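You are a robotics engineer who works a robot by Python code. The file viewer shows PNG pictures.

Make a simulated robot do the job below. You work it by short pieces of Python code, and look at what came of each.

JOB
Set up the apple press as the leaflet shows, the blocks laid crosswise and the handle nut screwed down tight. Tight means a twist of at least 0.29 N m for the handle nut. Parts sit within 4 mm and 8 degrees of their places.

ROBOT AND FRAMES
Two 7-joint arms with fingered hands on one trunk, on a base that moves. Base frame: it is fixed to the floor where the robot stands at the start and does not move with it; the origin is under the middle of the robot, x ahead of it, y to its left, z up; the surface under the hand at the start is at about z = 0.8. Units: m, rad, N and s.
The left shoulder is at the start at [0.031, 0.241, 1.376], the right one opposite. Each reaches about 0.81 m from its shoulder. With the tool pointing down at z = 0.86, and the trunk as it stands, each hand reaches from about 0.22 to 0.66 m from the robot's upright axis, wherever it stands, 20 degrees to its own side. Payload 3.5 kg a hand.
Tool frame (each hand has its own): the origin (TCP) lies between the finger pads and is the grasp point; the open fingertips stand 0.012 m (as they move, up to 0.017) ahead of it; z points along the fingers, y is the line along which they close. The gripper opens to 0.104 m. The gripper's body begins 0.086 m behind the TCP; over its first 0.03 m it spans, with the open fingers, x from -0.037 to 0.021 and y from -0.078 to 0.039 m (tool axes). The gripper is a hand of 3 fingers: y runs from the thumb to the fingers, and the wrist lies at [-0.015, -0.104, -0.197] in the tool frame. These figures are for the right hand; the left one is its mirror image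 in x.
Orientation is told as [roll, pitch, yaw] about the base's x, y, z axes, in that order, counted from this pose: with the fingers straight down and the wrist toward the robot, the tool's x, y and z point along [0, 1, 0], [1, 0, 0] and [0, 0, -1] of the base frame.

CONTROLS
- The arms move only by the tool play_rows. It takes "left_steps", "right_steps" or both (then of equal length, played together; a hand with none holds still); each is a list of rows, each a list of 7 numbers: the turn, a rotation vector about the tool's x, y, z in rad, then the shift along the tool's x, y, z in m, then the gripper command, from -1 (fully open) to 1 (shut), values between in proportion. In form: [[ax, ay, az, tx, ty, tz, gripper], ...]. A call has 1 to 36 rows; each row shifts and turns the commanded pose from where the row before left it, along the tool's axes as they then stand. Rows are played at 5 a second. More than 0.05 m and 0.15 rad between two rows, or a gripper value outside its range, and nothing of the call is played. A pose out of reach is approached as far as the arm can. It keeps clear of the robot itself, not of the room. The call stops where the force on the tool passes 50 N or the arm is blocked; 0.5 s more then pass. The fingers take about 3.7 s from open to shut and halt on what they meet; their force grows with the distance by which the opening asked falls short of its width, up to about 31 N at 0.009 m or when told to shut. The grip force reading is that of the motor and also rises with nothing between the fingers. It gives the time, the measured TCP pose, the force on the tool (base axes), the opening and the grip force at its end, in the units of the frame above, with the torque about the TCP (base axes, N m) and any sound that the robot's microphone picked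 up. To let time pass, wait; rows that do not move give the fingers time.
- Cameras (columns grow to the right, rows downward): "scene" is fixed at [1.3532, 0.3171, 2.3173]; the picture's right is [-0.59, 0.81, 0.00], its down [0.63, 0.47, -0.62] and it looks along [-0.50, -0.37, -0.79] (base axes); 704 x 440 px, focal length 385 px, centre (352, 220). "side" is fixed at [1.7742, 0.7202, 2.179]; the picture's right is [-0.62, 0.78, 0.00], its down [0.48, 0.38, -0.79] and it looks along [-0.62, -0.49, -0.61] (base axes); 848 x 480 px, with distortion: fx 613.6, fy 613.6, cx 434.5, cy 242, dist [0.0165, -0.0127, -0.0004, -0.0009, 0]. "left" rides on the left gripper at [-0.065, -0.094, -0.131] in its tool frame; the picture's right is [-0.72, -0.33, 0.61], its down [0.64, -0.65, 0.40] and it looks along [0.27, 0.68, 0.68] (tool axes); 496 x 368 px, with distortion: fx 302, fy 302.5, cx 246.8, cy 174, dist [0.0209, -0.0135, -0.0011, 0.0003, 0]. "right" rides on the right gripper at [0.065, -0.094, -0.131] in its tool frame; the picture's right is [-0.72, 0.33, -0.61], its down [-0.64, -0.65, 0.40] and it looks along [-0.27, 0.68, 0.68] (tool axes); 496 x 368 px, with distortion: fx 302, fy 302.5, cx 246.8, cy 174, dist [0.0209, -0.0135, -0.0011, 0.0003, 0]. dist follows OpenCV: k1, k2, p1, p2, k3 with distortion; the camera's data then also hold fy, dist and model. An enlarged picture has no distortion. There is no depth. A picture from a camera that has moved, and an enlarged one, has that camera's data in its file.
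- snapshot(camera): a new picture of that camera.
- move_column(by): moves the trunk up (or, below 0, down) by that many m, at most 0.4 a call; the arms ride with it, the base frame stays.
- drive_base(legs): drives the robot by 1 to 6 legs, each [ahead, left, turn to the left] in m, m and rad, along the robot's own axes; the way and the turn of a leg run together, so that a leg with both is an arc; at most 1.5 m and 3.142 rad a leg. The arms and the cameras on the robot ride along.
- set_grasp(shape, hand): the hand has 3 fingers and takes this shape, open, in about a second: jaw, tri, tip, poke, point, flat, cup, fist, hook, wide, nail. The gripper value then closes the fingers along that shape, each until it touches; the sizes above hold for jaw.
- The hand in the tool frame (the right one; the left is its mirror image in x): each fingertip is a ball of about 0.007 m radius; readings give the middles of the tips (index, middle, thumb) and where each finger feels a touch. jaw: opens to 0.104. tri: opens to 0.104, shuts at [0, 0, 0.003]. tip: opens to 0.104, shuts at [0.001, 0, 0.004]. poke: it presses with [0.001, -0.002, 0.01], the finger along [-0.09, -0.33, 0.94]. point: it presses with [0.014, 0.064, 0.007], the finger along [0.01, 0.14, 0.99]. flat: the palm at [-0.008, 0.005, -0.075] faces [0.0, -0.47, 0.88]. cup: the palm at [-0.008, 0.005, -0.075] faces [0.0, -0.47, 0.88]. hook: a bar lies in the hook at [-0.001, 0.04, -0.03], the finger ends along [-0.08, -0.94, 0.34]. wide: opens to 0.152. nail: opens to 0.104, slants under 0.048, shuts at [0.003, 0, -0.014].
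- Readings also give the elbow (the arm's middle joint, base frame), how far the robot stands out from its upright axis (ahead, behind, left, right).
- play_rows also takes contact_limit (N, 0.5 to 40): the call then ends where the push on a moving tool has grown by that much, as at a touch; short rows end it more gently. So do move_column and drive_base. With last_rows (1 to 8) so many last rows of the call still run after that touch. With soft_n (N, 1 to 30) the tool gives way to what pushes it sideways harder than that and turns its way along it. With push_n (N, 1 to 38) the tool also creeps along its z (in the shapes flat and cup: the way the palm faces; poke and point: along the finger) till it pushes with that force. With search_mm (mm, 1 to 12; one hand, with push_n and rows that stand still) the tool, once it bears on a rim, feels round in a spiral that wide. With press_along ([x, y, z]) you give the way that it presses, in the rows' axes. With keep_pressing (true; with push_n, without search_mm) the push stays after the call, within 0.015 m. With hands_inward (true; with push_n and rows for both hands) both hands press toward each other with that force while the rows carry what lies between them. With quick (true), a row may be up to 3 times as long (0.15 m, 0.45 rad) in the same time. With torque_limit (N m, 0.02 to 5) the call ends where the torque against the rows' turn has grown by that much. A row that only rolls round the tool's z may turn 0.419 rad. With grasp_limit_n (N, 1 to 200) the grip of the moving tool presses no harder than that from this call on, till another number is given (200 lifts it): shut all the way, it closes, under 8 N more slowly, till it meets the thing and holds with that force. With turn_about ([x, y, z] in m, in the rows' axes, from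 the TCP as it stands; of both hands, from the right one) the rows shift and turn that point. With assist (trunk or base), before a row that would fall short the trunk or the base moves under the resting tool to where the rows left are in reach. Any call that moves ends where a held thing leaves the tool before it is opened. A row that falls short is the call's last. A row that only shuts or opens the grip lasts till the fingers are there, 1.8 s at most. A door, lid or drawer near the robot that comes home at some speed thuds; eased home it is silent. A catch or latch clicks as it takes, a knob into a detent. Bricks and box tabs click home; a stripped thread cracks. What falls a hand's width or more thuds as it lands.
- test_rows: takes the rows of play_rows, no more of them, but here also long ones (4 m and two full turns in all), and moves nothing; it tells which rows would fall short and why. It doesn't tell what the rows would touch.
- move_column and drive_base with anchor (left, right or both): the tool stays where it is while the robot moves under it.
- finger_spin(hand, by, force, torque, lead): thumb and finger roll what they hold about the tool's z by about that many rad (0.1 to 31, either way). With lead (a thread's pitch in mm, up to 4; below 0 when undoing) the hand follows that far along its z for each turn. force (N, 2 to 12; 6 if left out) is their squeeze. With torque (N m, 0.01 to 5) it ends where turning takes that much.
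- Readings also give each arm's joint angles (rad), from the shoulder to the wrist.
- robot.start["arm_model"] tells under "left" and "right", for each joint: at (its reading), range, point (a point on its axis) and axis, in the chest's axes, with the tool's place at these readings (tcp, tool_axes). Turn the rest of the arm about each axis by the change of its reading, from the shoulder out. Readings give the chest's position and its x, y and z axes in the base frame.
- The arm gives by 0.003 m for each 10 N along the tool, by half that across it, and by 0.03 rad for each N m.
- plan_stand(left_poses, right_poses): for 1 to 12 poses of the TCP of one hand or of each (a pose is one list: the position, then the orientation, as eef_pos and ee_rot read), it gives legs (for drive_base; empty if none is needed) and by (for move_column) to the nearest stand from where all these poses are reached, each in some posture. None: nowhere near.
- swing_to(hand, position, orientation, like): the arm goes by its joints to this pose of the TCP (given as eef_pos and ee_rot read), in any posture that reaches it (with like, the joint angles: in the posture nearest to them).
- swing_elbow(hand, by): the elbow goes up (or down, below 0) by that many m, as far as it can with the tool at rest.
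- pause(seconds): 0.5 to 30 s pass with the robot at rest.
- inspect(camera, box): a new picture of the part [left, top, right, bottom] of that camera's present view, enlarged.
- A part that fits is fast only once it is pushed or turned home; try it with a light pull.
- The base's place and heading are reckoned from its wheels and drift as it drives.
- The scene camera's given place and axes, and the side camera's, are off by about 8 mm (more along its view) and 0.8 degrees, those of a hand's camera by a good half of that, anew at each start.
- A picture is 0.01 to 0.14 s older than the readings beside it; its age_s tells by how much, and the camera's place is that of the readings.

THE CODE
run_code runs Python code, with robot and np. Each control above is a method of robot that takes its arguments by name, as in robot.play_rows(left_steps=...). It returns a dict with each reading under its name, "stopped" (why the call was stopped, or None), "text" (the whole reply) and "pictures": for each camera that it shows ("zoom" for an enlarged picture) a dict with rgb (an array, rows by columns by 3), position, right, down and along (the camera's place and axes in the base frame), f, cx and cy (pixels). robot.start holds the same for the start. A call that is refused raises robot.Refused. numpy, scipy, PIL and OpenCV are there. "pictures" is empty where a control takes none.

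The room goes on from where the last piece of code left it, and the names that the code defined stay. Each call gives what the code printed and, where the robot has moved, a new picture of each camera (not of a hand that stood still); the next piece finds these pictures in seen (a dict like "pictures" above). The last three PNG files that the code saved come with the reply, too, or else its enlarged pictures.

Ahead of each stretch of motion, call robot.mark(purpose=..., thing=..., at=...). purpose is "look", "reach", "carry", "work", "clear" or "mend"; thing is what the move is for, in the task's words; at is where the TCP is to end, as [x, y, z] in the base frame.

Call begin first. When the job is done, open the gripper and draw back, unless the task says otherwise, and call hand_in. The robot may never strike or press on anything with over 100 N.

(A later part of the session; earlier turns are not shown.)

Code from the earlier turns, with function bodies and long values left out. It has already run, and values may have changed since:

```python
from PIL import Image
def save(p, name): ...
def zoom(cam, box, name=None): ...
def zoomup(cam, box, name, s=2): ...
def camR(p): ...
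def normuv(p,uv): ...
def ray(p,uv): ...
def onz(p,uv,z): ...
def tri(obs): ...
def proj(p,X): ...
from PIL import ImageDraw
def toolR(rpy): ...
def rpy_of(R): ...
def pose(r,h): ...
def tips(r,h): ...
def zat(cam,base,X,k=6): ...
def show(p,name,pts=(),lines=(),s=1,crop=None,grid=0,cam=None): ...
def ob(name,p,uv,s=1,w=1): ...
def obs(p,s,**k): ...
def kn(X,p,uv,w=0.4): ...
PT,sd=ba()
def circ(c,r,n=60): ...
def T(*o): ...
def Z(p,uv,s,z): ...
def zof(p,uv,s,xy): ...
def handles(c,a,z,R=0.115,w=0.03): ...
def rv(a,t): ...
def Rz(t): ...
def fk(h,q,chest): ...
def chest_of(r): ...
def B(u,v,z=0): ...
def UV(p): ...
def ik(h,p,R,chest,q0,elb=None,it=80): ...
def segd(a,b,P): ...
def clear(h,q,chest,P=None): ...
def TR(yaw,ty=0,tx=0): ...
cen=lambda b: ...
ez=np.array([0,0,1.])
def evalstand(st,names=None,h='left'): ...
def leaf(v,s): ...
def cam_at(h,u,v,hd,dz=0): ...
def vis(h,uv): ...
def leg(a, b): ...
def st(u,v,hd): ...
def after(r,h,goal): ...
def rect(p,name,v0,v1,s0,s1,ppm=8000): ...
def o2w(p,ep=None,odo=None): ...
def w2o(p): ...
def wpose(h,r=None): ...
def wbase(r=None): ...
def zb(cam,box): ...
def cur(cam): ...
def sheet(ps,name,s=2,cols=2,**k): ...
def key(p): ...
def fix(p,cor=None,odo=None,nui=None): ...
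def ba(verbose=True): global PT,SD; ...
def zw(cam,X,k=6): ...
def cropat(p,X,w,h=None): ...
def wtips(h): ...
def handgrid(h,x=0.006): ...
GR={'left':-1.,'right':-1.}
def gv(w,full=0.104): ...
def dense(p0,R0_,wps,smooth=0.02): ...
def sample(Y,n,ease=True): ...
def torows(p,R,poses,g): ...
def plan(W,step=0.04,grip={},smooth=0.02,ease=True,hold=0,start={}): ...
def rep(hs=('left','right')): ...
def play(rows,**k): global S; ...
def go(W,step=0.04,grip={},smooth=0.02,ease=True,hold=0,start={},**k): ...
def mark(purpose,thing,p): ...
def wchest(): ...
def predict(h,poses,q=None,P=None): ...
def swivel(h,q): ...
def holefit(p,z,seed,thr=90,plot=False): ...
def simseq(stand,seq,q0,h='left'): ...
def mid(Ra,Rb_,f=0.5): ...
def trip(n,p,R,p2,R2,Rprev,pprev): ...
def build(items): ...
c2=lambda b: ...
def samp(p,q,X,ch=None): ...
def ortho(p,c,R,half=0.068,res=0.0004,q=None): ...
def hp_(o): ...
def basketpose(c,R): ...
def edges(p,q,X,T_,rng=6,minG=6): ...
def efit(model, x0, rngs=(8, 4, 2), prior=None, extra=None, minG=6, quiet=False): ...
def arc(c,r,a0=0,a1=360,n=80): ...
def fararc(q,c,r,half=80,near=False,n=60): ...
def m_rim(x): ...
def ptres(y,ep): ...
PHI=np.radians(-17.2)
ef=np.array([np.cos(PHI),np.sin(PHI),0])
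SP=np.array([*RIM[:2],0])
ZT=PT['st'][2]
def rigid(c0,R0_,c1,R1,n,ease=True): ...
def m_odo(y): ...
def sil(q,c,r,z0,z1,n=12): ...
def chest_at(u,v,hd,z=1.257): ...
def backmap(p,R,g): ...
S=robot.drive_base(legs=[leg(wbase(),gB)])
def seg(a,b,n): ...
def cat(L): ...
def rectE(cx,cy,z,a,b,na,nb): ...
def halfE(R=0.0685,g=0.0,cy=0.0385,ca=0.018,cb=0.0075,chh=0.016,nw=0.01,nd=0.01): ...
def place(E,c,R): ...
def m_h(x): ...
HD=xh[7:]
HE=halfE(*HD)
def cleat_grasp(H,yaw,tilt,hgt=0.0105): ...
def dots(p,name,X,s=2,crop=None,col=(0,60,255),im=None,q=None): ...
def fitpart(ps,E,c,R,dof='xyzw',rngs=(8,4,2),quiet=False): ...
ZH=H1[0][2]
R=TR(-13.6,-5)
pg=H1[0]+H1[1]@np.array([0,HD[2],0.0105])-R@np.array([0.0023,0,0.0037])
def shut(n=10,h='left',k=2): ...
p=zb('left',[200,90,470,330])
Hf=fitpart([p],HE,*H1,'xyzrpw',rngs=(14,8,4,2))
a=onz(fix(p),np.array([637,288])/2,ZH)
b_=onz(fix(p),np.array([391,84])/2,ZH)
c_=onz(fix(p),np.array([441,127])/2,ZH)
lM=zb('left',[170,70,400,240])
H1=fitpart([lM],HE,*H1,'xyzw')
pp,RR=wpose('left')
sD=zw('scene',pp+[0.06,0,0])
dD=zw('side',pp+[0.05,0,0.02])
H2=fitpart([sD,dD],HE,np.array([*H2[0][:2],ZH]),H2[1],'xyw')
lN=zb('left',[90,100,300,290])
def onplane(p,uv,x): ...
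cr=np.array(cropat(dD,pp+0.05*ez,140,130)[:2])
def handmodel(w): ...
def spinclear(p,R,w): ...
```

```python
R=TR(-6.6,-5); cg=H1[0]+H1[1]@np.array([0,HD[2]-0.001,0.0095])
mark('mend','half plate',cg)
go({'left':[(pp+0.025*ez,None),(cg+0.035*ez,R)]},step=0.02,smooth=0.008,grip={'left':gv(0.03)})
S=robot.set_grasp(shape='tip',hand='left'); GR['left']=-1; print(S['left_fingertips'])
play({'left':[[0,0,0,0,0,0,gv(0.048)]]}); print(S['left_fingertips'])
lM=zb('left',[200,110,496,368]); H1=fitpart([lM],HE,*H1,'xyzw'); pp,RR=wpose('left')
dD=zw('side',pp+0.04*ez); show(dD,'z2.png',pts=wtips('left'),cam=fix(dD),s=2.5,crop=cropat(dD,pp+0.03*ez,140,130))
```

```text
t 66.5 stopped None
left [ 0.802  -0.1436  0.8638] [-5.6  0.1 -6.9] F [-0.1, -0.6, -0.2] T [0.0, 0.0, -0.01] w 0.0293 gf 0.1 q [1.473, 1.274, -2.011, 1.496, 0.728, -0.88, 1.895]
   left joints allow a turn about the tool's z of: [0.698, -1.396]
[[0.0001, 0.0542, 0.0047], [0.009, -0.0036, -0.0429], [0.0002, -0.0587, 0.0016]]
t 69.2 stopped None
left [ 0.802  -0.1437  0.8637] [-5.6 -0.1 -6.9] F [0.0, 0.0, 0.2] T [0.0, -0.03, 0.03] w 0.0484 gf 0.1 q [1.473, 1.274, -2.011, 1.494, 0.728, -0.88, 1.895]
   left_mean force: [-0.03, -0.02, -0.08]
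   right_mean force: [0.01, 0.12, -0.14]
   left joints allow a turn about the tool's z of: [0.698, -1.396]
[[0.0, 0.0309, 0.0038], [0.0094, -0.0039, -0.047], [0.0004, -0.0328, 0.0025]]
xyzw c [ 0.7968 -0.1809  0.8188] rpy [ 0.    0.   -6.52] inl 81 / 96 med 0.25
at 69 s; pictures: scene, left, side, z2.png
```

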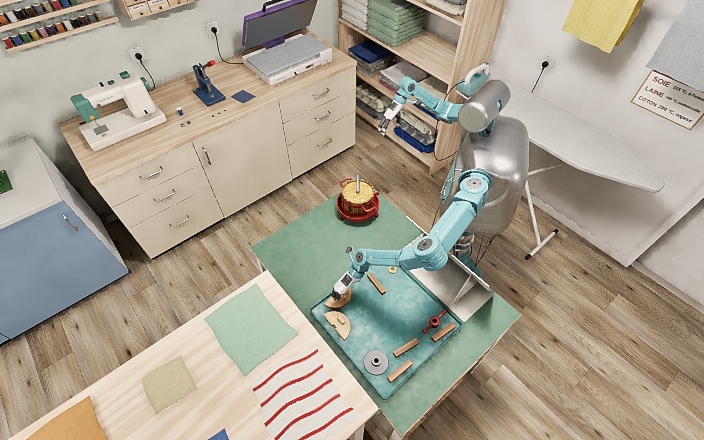

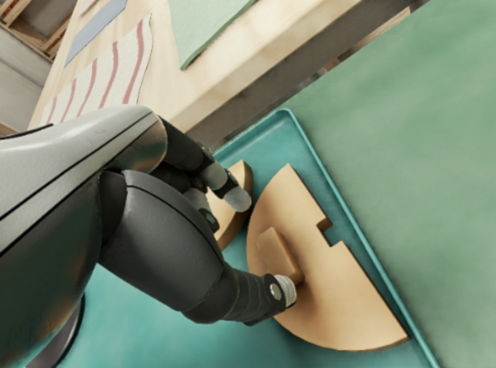

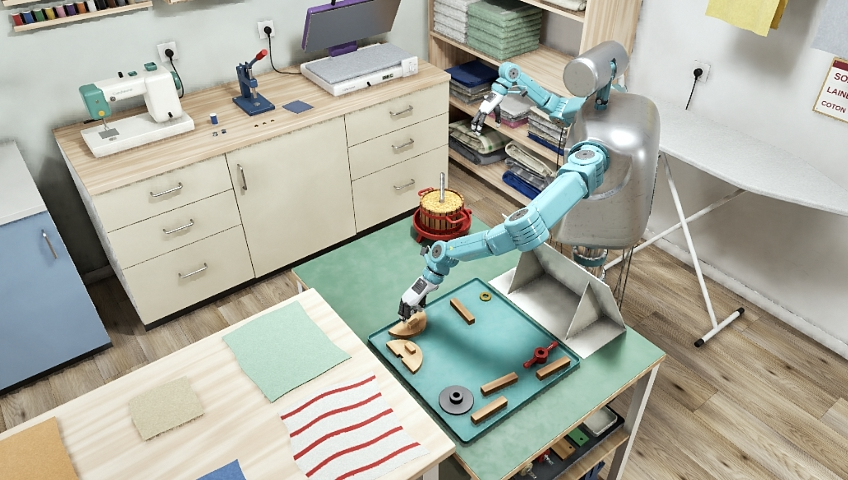

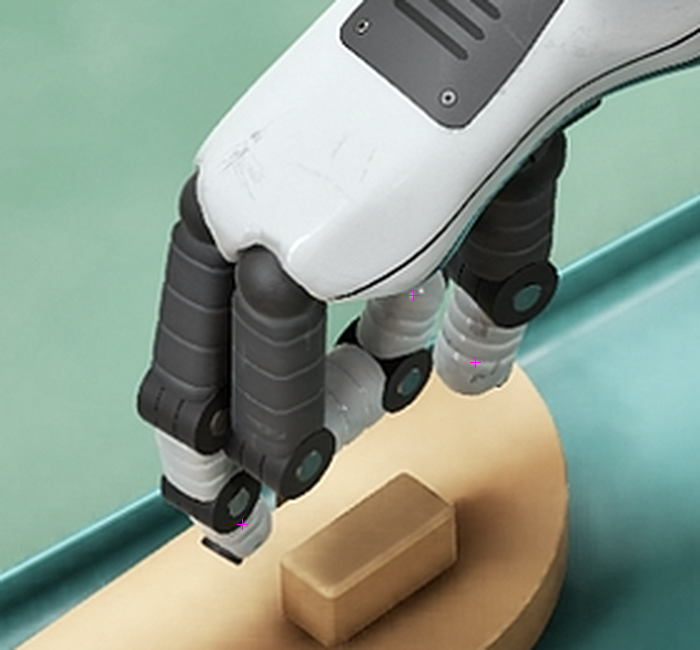

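```python
R=TR(-6.5,-5); ZH=0.8192; H1=(np.array([*H1[0][:2],ZH]),H1[1])
pg=H1[0]+H1[1]@np.array([0,HD[2]-0.0005,0.0095])-R@np.array([0.0002,-0.0008,0.0033])
go({'left':[(pg+0.015*ez,R),(pg,R)]},step=0.012,smooth=0.005,hold=1)
print((wtips('left')-H1[0])@H1[1])
p=zb('left',[200,90,470,330]); Hf=fitpart([p],HE,*H1,'xyzw'); t_=(wtips('left')-Hf[0])@Hf[1]; print(t_)
if np.abs(t_[[0,2],1]-HD[2]).max()<0.0025:
    shut(6,k=1)
    p=zb('left',[200,90,470,330]); Hf=fitpart([p],HE,*Hf,'xyzrpw',rngs=(14,8,4,2)); print((wtips('left')-Hf[0])@Hf[1])
dots(p,'z1.png',place(HE,*Hf)[0],s=2)
```

```text
t 70.5 stopped None
left [ 0.8021 -0.1423  0.8328] [-4.8  0.  -6.4] F [1.0, 0.9, 0.6] T [0.02, 0.04, 0.01] w 0.0479 gf 0.1 q [1.414, 1.197, -2.059, 1.4, 0.709, -0.815, 1.974]
   left joints allow a turn about the tool's z of: [1.745, -1.222]
[[ 0.0317  0.0386  0.0098]
 [-0.0031  0.0522  0.0596]
 [-0.0312  0.0386  0.011 ]]
xyzw c [ 0.7961 -0.1804  0.8204] rpy [ 0.    0.   -6.65] inl 69 / 96 med 0.25
[[ 0.0324  0.0383  0.0086]
 [-0.0025  0.0518  0.0584]
 [-0.0305  0.0381  0.0098]]
t 72.0 stopped None
left [ 0.8021 -0.1424  0.8329] [-4.8  0.  -6.4] F [0.0, 0.4, 0.8] T [0.02, -0.01, -0.02] w 0.0289 gf 6.0 q [1.414, 1.197, -2.059, 1.4, 0.707, -0.815, 1.976]
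   left_mean force: [-0.26, 0.21, 0.02]
   left_touch: [[-0.0004, 0.0172, 0.004], -, [-0.0003, -0.0203, 0.0024]]
   right_mean force: [0.05, 0.03, -0.01]
   left joints allow a turn about the tool's z of: [1.745, -1.222]
[[0.0001, 0.0207, 0.0036], [0.0088, -0.0044, -0.0523], [-0.0004, -0.0257, 0.003]]
xyzrpw c [ 0.7965 -0.18    0.8201] rpy [ 0.96  0.06 -7.31] inl 66 / 96 med 0.25
[[ 0.0215  0.0383  0.0086]
 [-0.0039  0.0522  0.0634]
 [-0.0249  0.0371  0.0092]]
at 72 s; pictures: scene, left, side, z1.png
```

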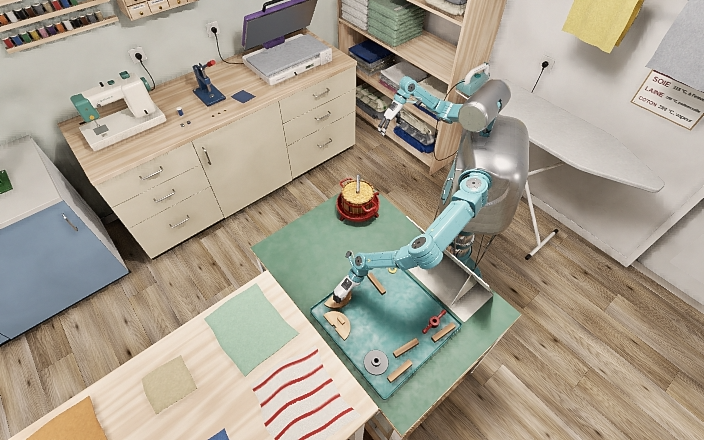

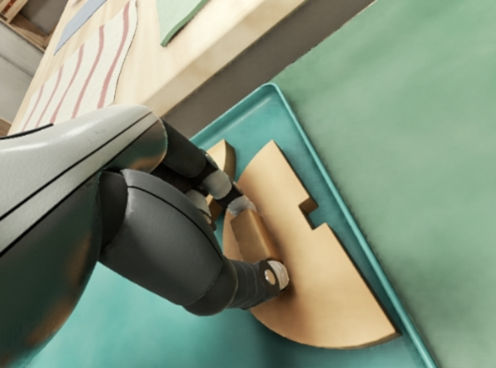

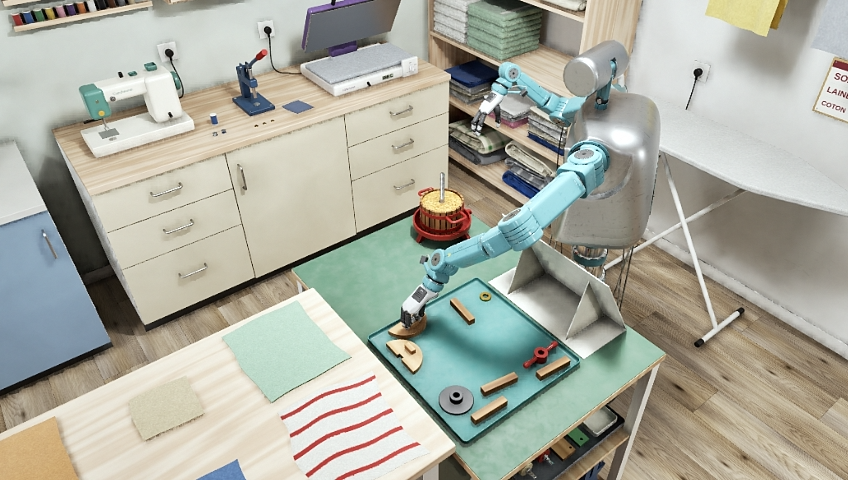

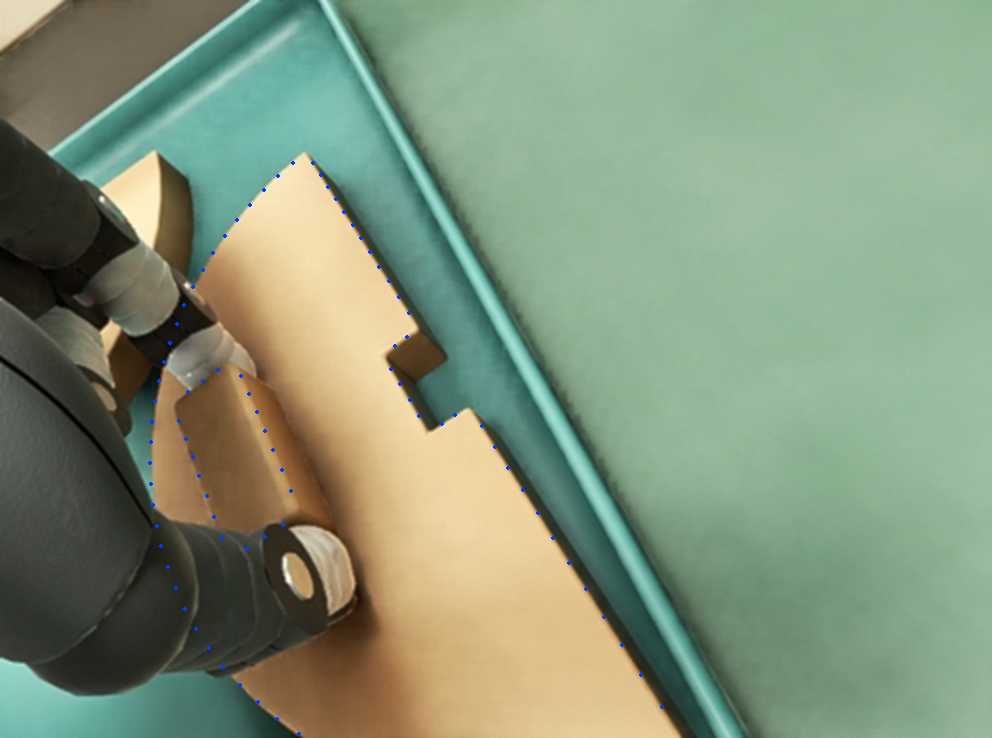

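```python
def inhand(P): p,R=wpose('left'); return R.T@(P[0]-p),R.T@P[1]
def held(G): p,R=wpose('left'); return p+R@G[0],R@G[1]
def toolfor(G,c,Q): R=Q@G[1].T; return c-R@G[0],R
G=inhand(Hf)
mark('carry','half plate',SP+0.04*ef+0.965*ez)
go({'left':[(wpose('left')[0]+0.035*ez,None)]},step=0.012,hold=2)
p=zb('left',[200,110,496,368]); Hf=fitpart([p],HE,*held(G),'xyzrpw',rngs=(14,8,4,2)); print((wtips('left')-Hf[0])@Hf[1]); dots(p,'z1.png',place(HE,*Hf)[0],s=1.5)
```

```text
t 73.6 stopped None
left [ 0.7999 -0.1424  0.8657] [-4.8  0.  -6.4] F [0.5, -0.5, -0.5] T [0.04, 0.03, 0.0] w 0.0289 gf 6.3 q [1.485, 1.269, -2.023, 1.496, 0.737, -0.899, 1.894]
   left_mean force: [-0.23, 0.07, -0.83]
   left_touch: [[0.0005, 0.0166, 0.0036], -, [0.0, -0.0197, 0.0028]]
   right_mean force: [-0.12, 0.2, -0.05]
   left joints allow a turn about the tool's z of: [0.698, -1.396]
xyzrpw c [ 0.796  -0.1798  0.8526] rpy [ 2.55  0.53 -7.29] inl 78 / 96 med 0.25
[[ 0.0197  0.0381  0.008 ]
 [-0.0051  0.0541  0.0687]
 [-0.0267  0.0369  0.0083]]
at 74 s; pictures: scene, left, side, z1.png
```

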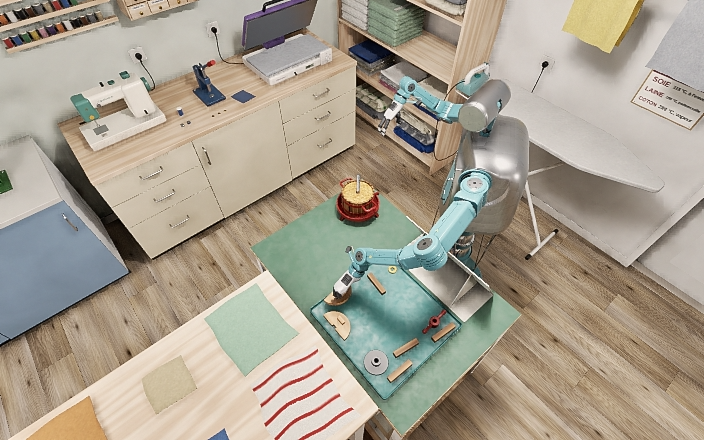

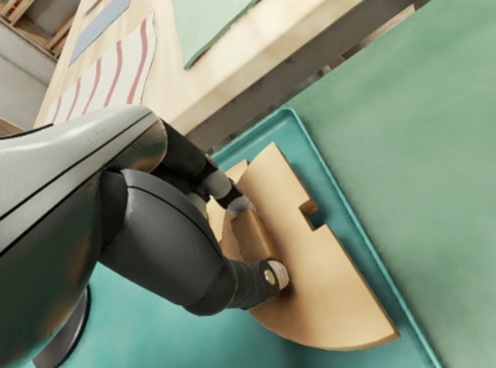

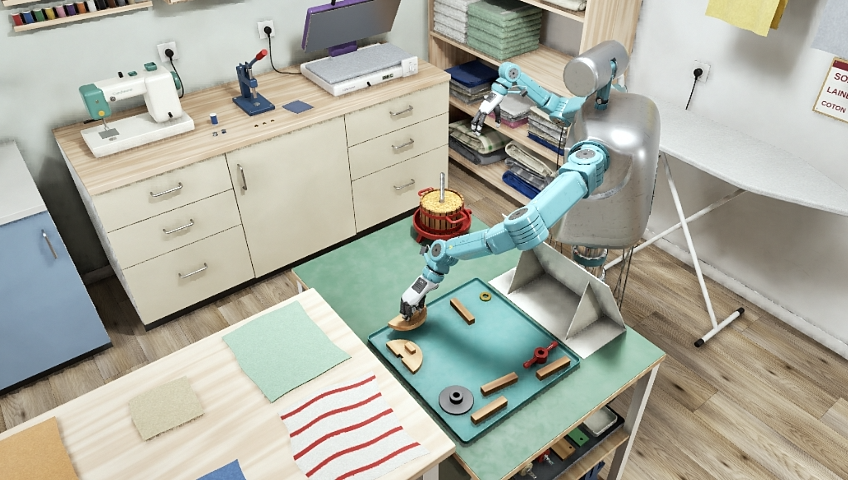

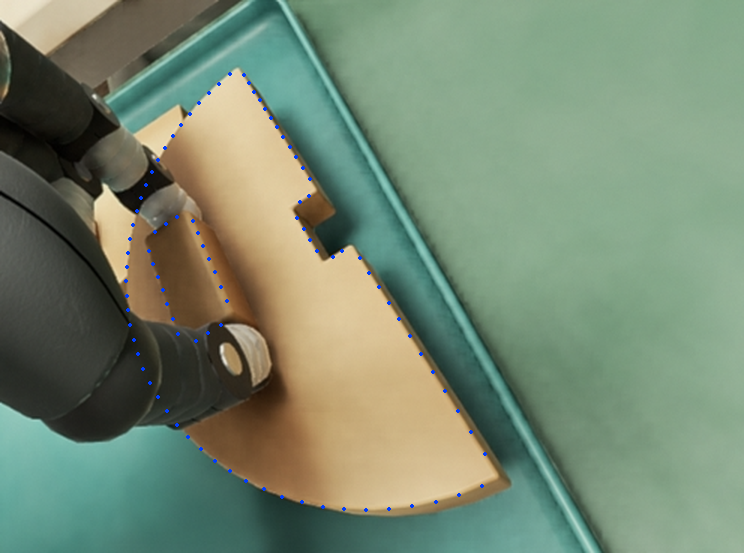

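```python
SP=np.array([*PT['st'][:2],0]); ZT=PT['st'][2]; BKP=SP+[0.0008,-0.0008,0]; ZM=0.9364
G=inhand(Hf); QH1=Rz(PHI-np.pi/2)
pt,Rt=toolfor(G,BKP+(ZM+0.015+0.022)*ez+0.014*ef,QH1); p0,R0_=wpose('left')
rows,PS=plan({'left':[(p0+[-0.02,-0.01,0.06],None),(pt+0.10*ef+0.015*ez,Rt),(pt,Rt)]},step=0.035)
predict('left',PS['left']); print(min(spinclear(a,b,0.03).min() for a,b in PS['left']),len(rows['left']))
play(rows)
p=zb('left',[200,110,496,368]); Hf=fitpart([p],HE,*held(G),'xyzrpw',rngs=(14,8,4,2)); print((wtips('left')-Hf[0])@Hf[1])
dots(p,'z1.png',np.vstack([place(HE,*Hf)[0],arc(BKP+(ZM+0.006)*ez,0.07)[0],sil(fix(p),SP,0.008,0.94,1.05)[0]]),s=2)
```

```text
left pred q [ 1.73  0.64 -1.93  1.54  1.56 -0.59  0.33] err 0.0 clear [0.122 0.158 0.174 0.163 0.246]
0.03622269771599512 24
t 78.9 stopped None
left [ 0.4105 -0.3913  0.9854] [  -7.6   -0.6 -106.5] F [-1.0, -0.4, -0.8] T [0.04, 0.0, 0.0] w 0.0272 gf 5.7 q [1.717, 0.649, -1.918, 1.532, 1.567, -0.595, 0.312]
   left_touch: [[0.0002, 0.0161, 0.0044], -, [-0.0011, -0.0195, 0.0037]]
   left joints allow a turn about the tool's z of: [1.222, -2.443]
xyzrpw c [ 0.3731 -0.3802  0.9736] rpy [   0.62   -0.78 -106.16] inl 75 / 96 med 0.25
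[[ 0.0211  0.0386  0.0077]
 [-0.0021  0.0567  0.0687]
 [-0.0255  0.0384  0.0074]]
at 79 s; pictures: scene, left, side, z1.png
```

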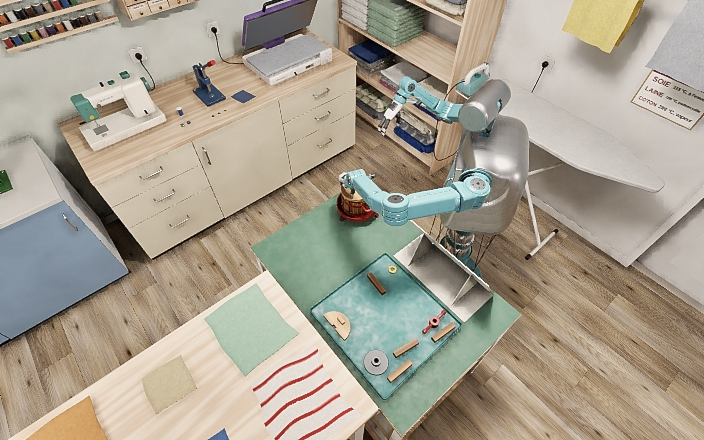

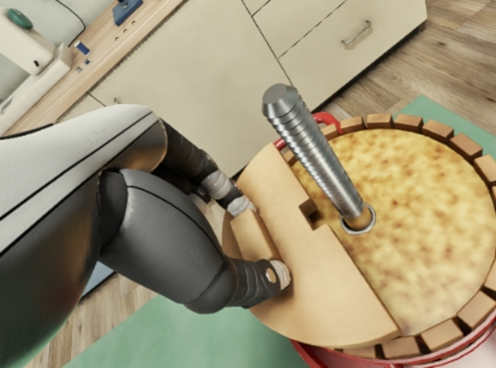

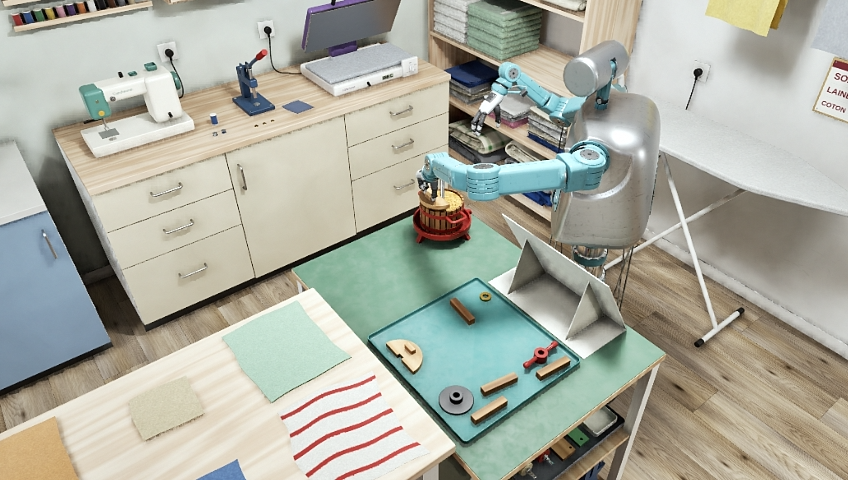

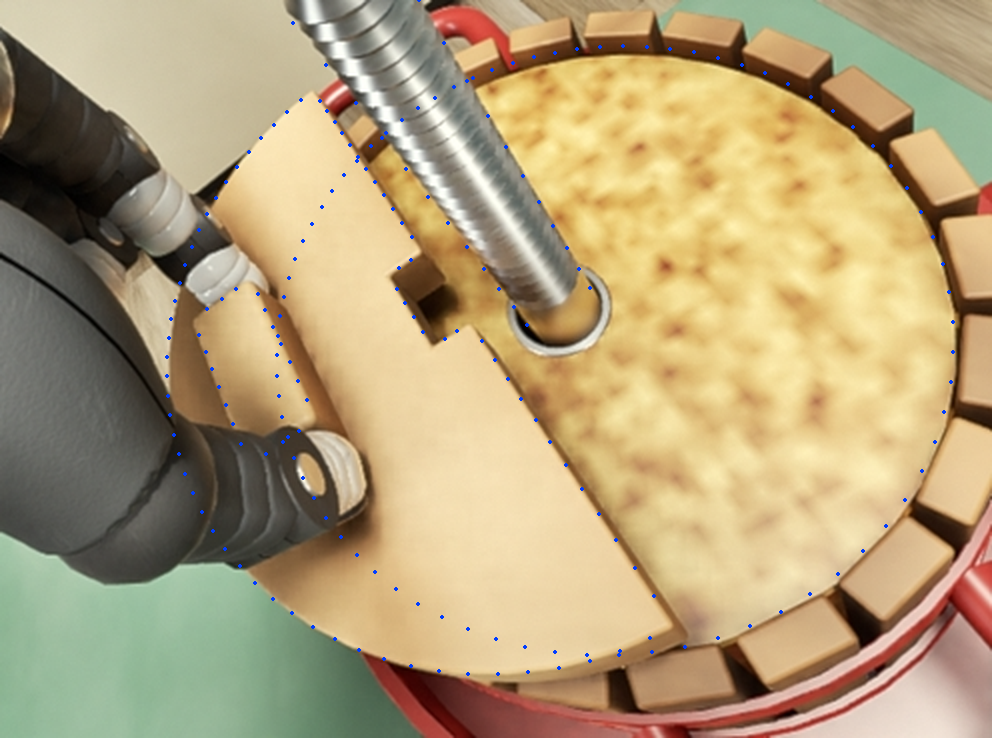

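```python
def stavesE(ri,ro,h,angs):
    L=[]
    for a in np.radians(angs):
        e=np.array([np.cos(a),np.sin(a),0]);t=np.cross(ez,e)
        for r in(ri,ro): L.append(seg(r*e-0.008*t+h*ez,r*e+0.008*t+h*ez,3))
    return cat(L)
ANG=np.degrees(PHI)+15*np.arange(5,19); q=fix(p)
def m_b(x): return [(p,q,*place(cat([stavesE(x[2],x[3],x[4],ANG),arc([0,0,0],x[5],-20,200,24)]),np.array([x[0],x[1],ZM]),np.eye(3)))]
xb=efit(m_b,[*BKP[:2],0.070,0.078,0.006,0.0115],rngs=(5,3,2)); print(BKP)
lS=zb('left',[240,70,390,245]); q2=fix(lS)
xs=efit(lambda x:[(lS,q2,*sil(q2,x,0.008,0.941,0.95,8)),(lS,q2,*sil(q2,x,x[4],0.96,1.04,30)),(lS,q2,*arc(x[:3],x[3],n=24))],[*SP[:2],ZT,0.0045,0.0076],rngs=(8,4,2)); print(SP,ZT)
dots(lS,'z2.png',np.vstack([arc(xs[:3],xs[3],n=24)[0],sil(q2,xs,0.008,0.94,1.05)[0]]),s=1.5); dots(p,'z1.png',m_b(xb)[0][2],s=2)
```

```text
efit n 79 med 0.4 [ 0.3587 -0.3787  0.0715  0.0806  0.0052  0.0106]
[ 0.3591 -0.3775  0.    ]
efit n 93 med 0.19 [ 0.3606 -0.3691  1.0622  0.0046  0.0073]
[ 0.3583 -0.3767  0.    ] 1.0559223706294885
at 79 s; pictures: z2.png, z1.png
```

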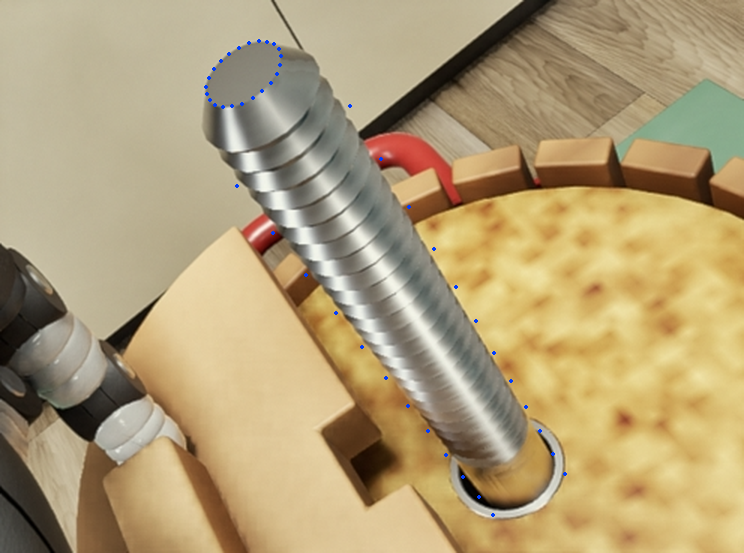

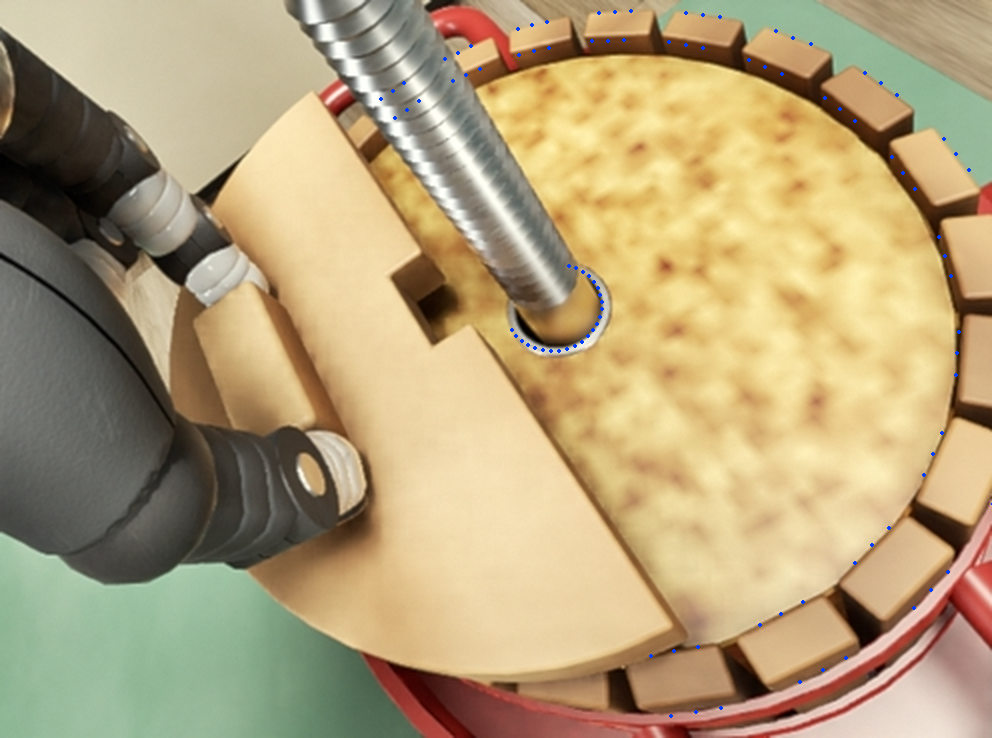

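```python
print('spindle',onz(q2,proj(q2,xs[:3])[0],ZT),'hole',onz(q,np.array([559,311])/2,ZM+0.0003))
def orthoshow(p,c,name,circles=(),lines=(),half=0.09,res=0.0002,R=np.eye(3)):
    im=Image.fromarray(np.nan_to_num(ortho(p,c,R,half=half,res=res)).astype(np.uint8)); d=ImageDraw.Draw(im)
    T_=lambda X:[(float((x@R[:,0]+half)/res+0.5),float((half-x@R[:,1])/res+0.5)) for x in np.array(X)-c]
    for r in circles: d.line(T_(circ(c,r,120)),fill=(0,60,255))
    for L in lines: d.line(T_(L),fill=(0,60,255))
    if name: im.save(name)
    return im
orthoshow(p,BKP+(ZM+0.0062)*ez,'z1.png',circles=(0.070,0.078))
```

```text
spindle [ 0.3577 -0.3771  1.0559] hole [ 0.3587 -0.3768  0.9367]
at 79 s; pictures: z1.png
```

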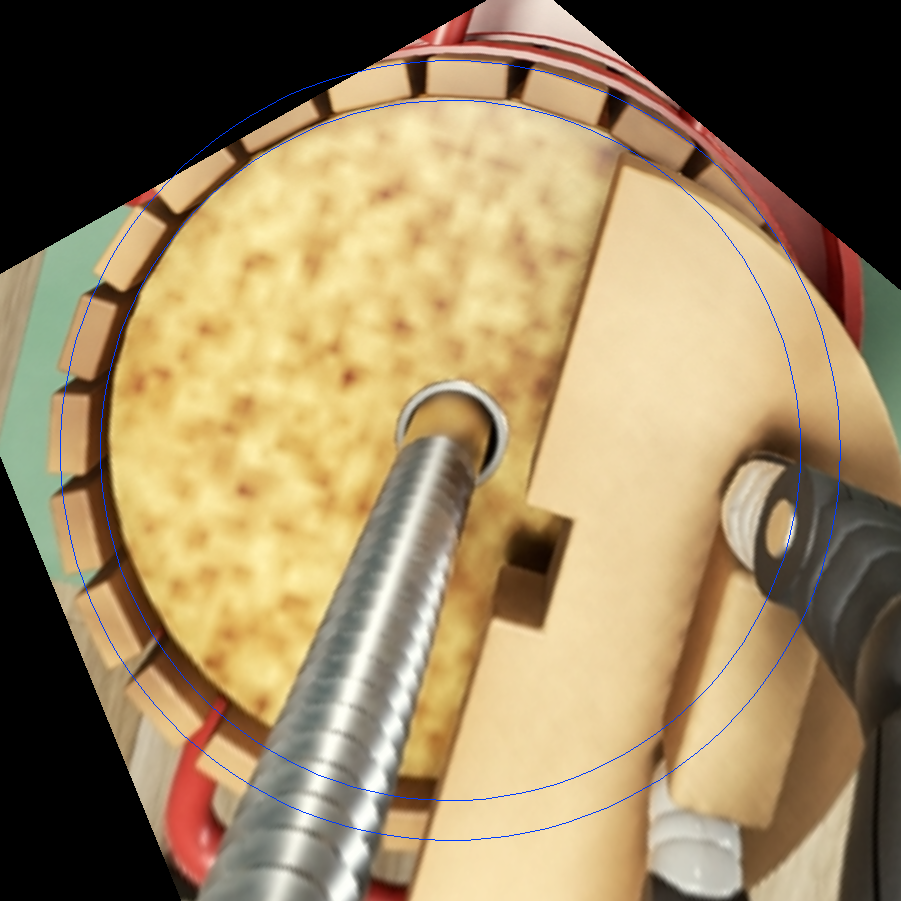

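```python
SP=np.array([0.3579,-0.3769,0]); BKP=np.array([0.3587,-0.3772,0])
G=inhand(Hf); tgt=SP+0.0008*ef
pt,Rt=toolfor(G,tgt+(ZM+0.015+0.010)*ez,QH1)
go({'left':[(pt+0.006*ez,Rt),(pt,Rt)]},step=0.006,smooth=0.003,hold=1)
p=zb('left',[200,110,496,368]); Hf=fitpart([p],HE,*held(G),'xyzrpw',rngs=(8,4,2)); print(Hf[0]-tgt)
dots(p,'z1.png',np.vstack([place(HE,*Hf)[0],arc(BKP+(ZM+0.007)*ez,0.071)[0]]),s=2)
if np.linalg.norm((Hf[0]-tgt)[:2])<0.0016:
    d=tgt-Hf[0]; d[2]=0; p0=wpose('left')[0]
    go({'left':[(p0+d-0.003*ez,None),(p0+d-0.014*ez,None)]},step=0.002,smooth=0,ease=False,contact_limit=2)
    p=zb('left',[200,110,496,368]); Hf=fitpart([p],HE,*held(G),'xyzrpw',rngs=(8,4,2)); print(Hf[0]-tgt)
    dots(p,'z1.png',np.vstack([place(HE,*Hf)[0],arc(BKP+(ZM+0.007)*ez,0.071)[0]]),s=2)
    show(zb('right',[130,0,260,90]),'z2.png',s=1.5)
```

```text
t 80.4 stopped None
left [ 0.3967 -0.3899  0.9726] [  -8.     0.1 -106.9] F [0.0, 0.4, -0.8] T [0.01, -0.01, 0.02] w 0.0271 gf 6.1 q [1.695, 0.623, -1.923, 1.531, 1.539, -0.586, 0.346]
   left_touch: [[0.0002, 0.0173, 0.0039], -, [0.0, -0.0195, 0.0033]]
   left joints allow a turn about the tool's z of: [0.0, -2.443]
xyzrpw c [ 0.3619 -0.3756  0.9619] rpy [  -0.46    0.22 -108.72] inl 64 / 96 med 0.5
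[0.0032 0.0015 0.9619]
at 80 s; pictures: scene, left, side, z1.png
```

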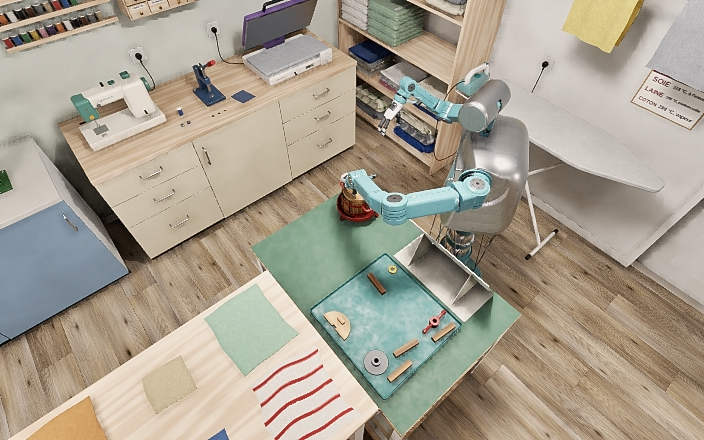

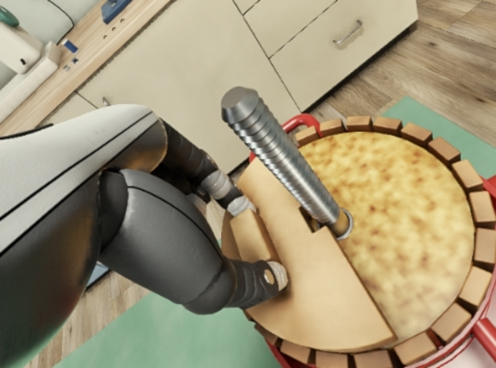

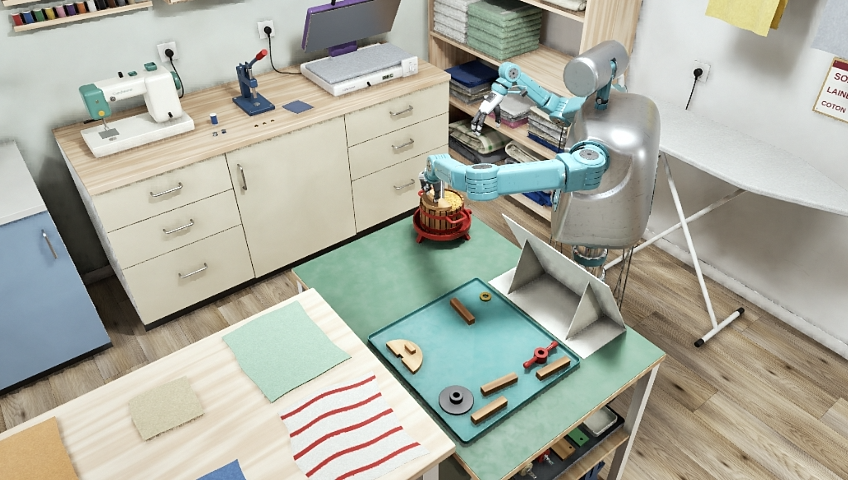

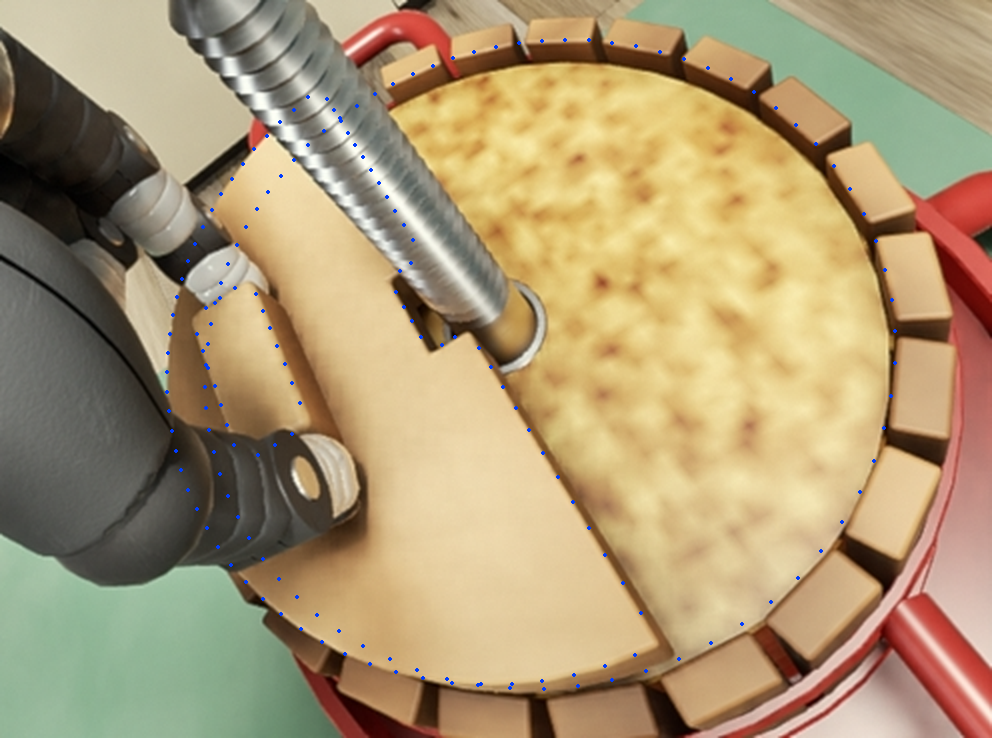

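```python
G=inhand(Hf); pt,Rt=toolfor(G,tgt+(ZM+0.015+0.009)*ez,QH1)
go({'left':[(pt,Rt),(pt-0.013*ez,Rt)]},step=0.002,smooth=0,ease=False,contact_limit=2)
p=zb('left',[200,110,496,368]); Hf=fitpart([p],HE,*held(G),'xyzrpw',rngs=(8,4,2)); print(Hf[0]-tgt)
dots(p,'z1.png',np.vstack([place(HE,*Hf)[0],arc(BKP+(ZM+0.007)*ez,0.071)[0]]),s=2)
show(zb('right',[130,0,260,90]),'z2.png',s=1.5)
```

```text
t 83.2 stopped stopped in row 11 (left hand): the force on the tool changed by as much as was asked; the commanded pose now lies on the row's line, as far along as the tool got
left [ 0.394  -0.3896  0.9644] [  -7.2    0.1 -105.7] F [0.6, 0.5, 0.7] T [-0.03, 0.01, -0.03] w 0.0284 gf 5.9 q [1.689, 0.609, -1.939, 1.541, 1.463, -0.574, 0.435]
   left_touch: [[0.0002, 0.0161, 0.0041], -, [-0.0003, -0.02, 0.0027]]
   left joints allow a turn about the tool's z of: [0.0, -2.443]
   stopped in row 11 (left hand): the force on the tool changed by as much as was asked; the commanded pose now lies on the row's line, as far along as the tool got
xyzrpw c [ 0.3578 -0.3768  0.9529] rpy [   3.17   -0.9  -107.17] inl 58 / 96 med 0.25
[-0.0009  0.0004  0.9529]
at 83 s; pictures: scene, left, side, z1.png, z2.png
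```

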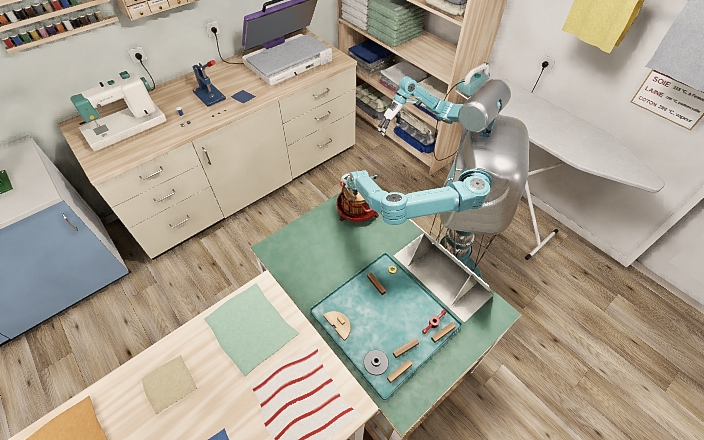

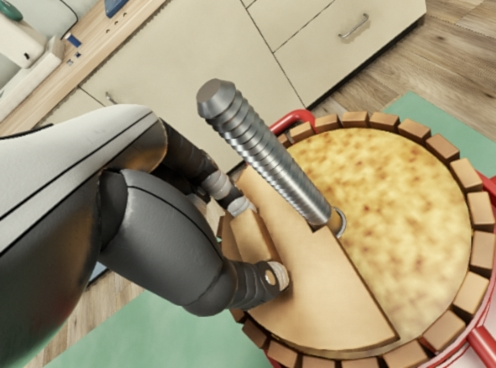

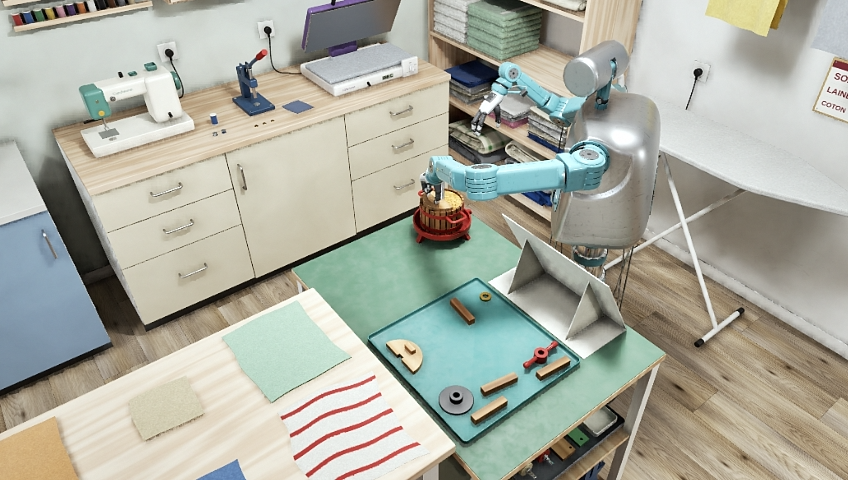

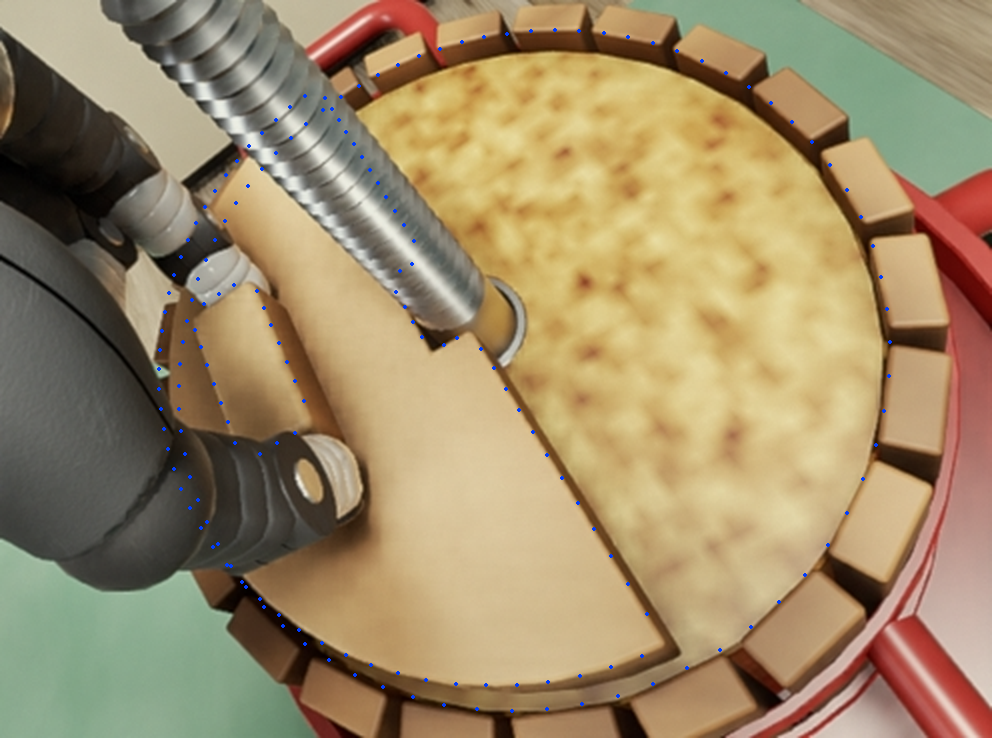

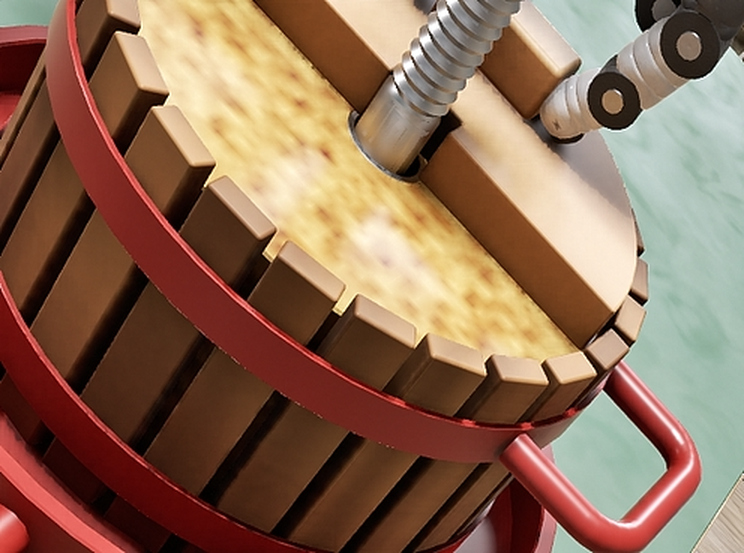

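```python
mark('clear','half plate',wpose('left')[0]+0.04*ez+0.02*ef)
play({'left':[[0,0,0,0,0,0,gv(0.048)]]})
p=zb('left',[200,110,496,368]); H1f=fitpart([p],HE,tgt+(ZM+0.015)*ez,QH1,'xyzw',rngs=(6,3,2)); print(H1f[0]-SP)
R=TR(-103.7,25); H2=(np.array([*H2[0][:2],ZH]),H2[1]); pg=H2[0]+H2[1]@np.array([0,HD[2]-0.0005,0.0095])-R@np.array([0.0002,-0.0008,0.0033])
p0,R0_=wpose('left')
rows,PS=plan({'left':[(p0+0.035*ez+0.008*ef,None),(p0+0.05*ez+0.09*ef,None),(pg+[-0.05,-0.02,0.10],R),(pg+0.035*ez,R)]},step=0.042,smooth=0.012)
q=predict('left',PS['left']); predict('left',[(pg,R)],q); print(min(spinclear(a,b,0.048).min() for a,b in PS['left']),len(rows['left']))
r2=rows['left']+torows(*PS['left'][-1],[(pg,R)],[GR['left']])
print(robot.test_rows(left_steps=r2)['text'])
```

```text
t 84.7 stopped None
left [ 0.394  -0.3896  0.9643] [  -7.2    0.1 -105.7] F [0.2, -0.4, -0.3] T [-0.01, 0.01, -0.01] w 0.0493 gf 0.1 q [1.689, 0.609, -1.939, 1.541, 1.463, -0.574, 0.436]
   left_mean force: [0.0, 0.34, 0.2]
   right_mean force: [-0.2, -0.09, -0.04]
   left joints allow a turn about the tool's z of: [0.0, -2.443]
xyzw c [ 0.3576 -0.3767  0.9532] rpy [   0.      0.   -107.18] inl 67 / 96 med 0.5
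[-0.0003  0.0002  0.9532]
left pred q [ 1.01  1.37 -1.59  0.95  2.84 -0.49 -2.01] err 0.0 clear [0.106 0.144 0.207 0.137 0.234]
left pred q [ 0.79  1.26 -1.36  0.8   2.84 -0.53 -2.08] err 0.0 clear [0.086 0.121 0.318 0.286 0.345]
0.027451406152326933 19
every row is in reach
left fingertips at the last pose, as now bent (base frame): [[0.854, -0.131, 0.827], [0.851, -0.093, 0.878], [0.872, -0.069, 0.828]]
at 85 s; pictures: scene, left, side, 187_zoom.png
```

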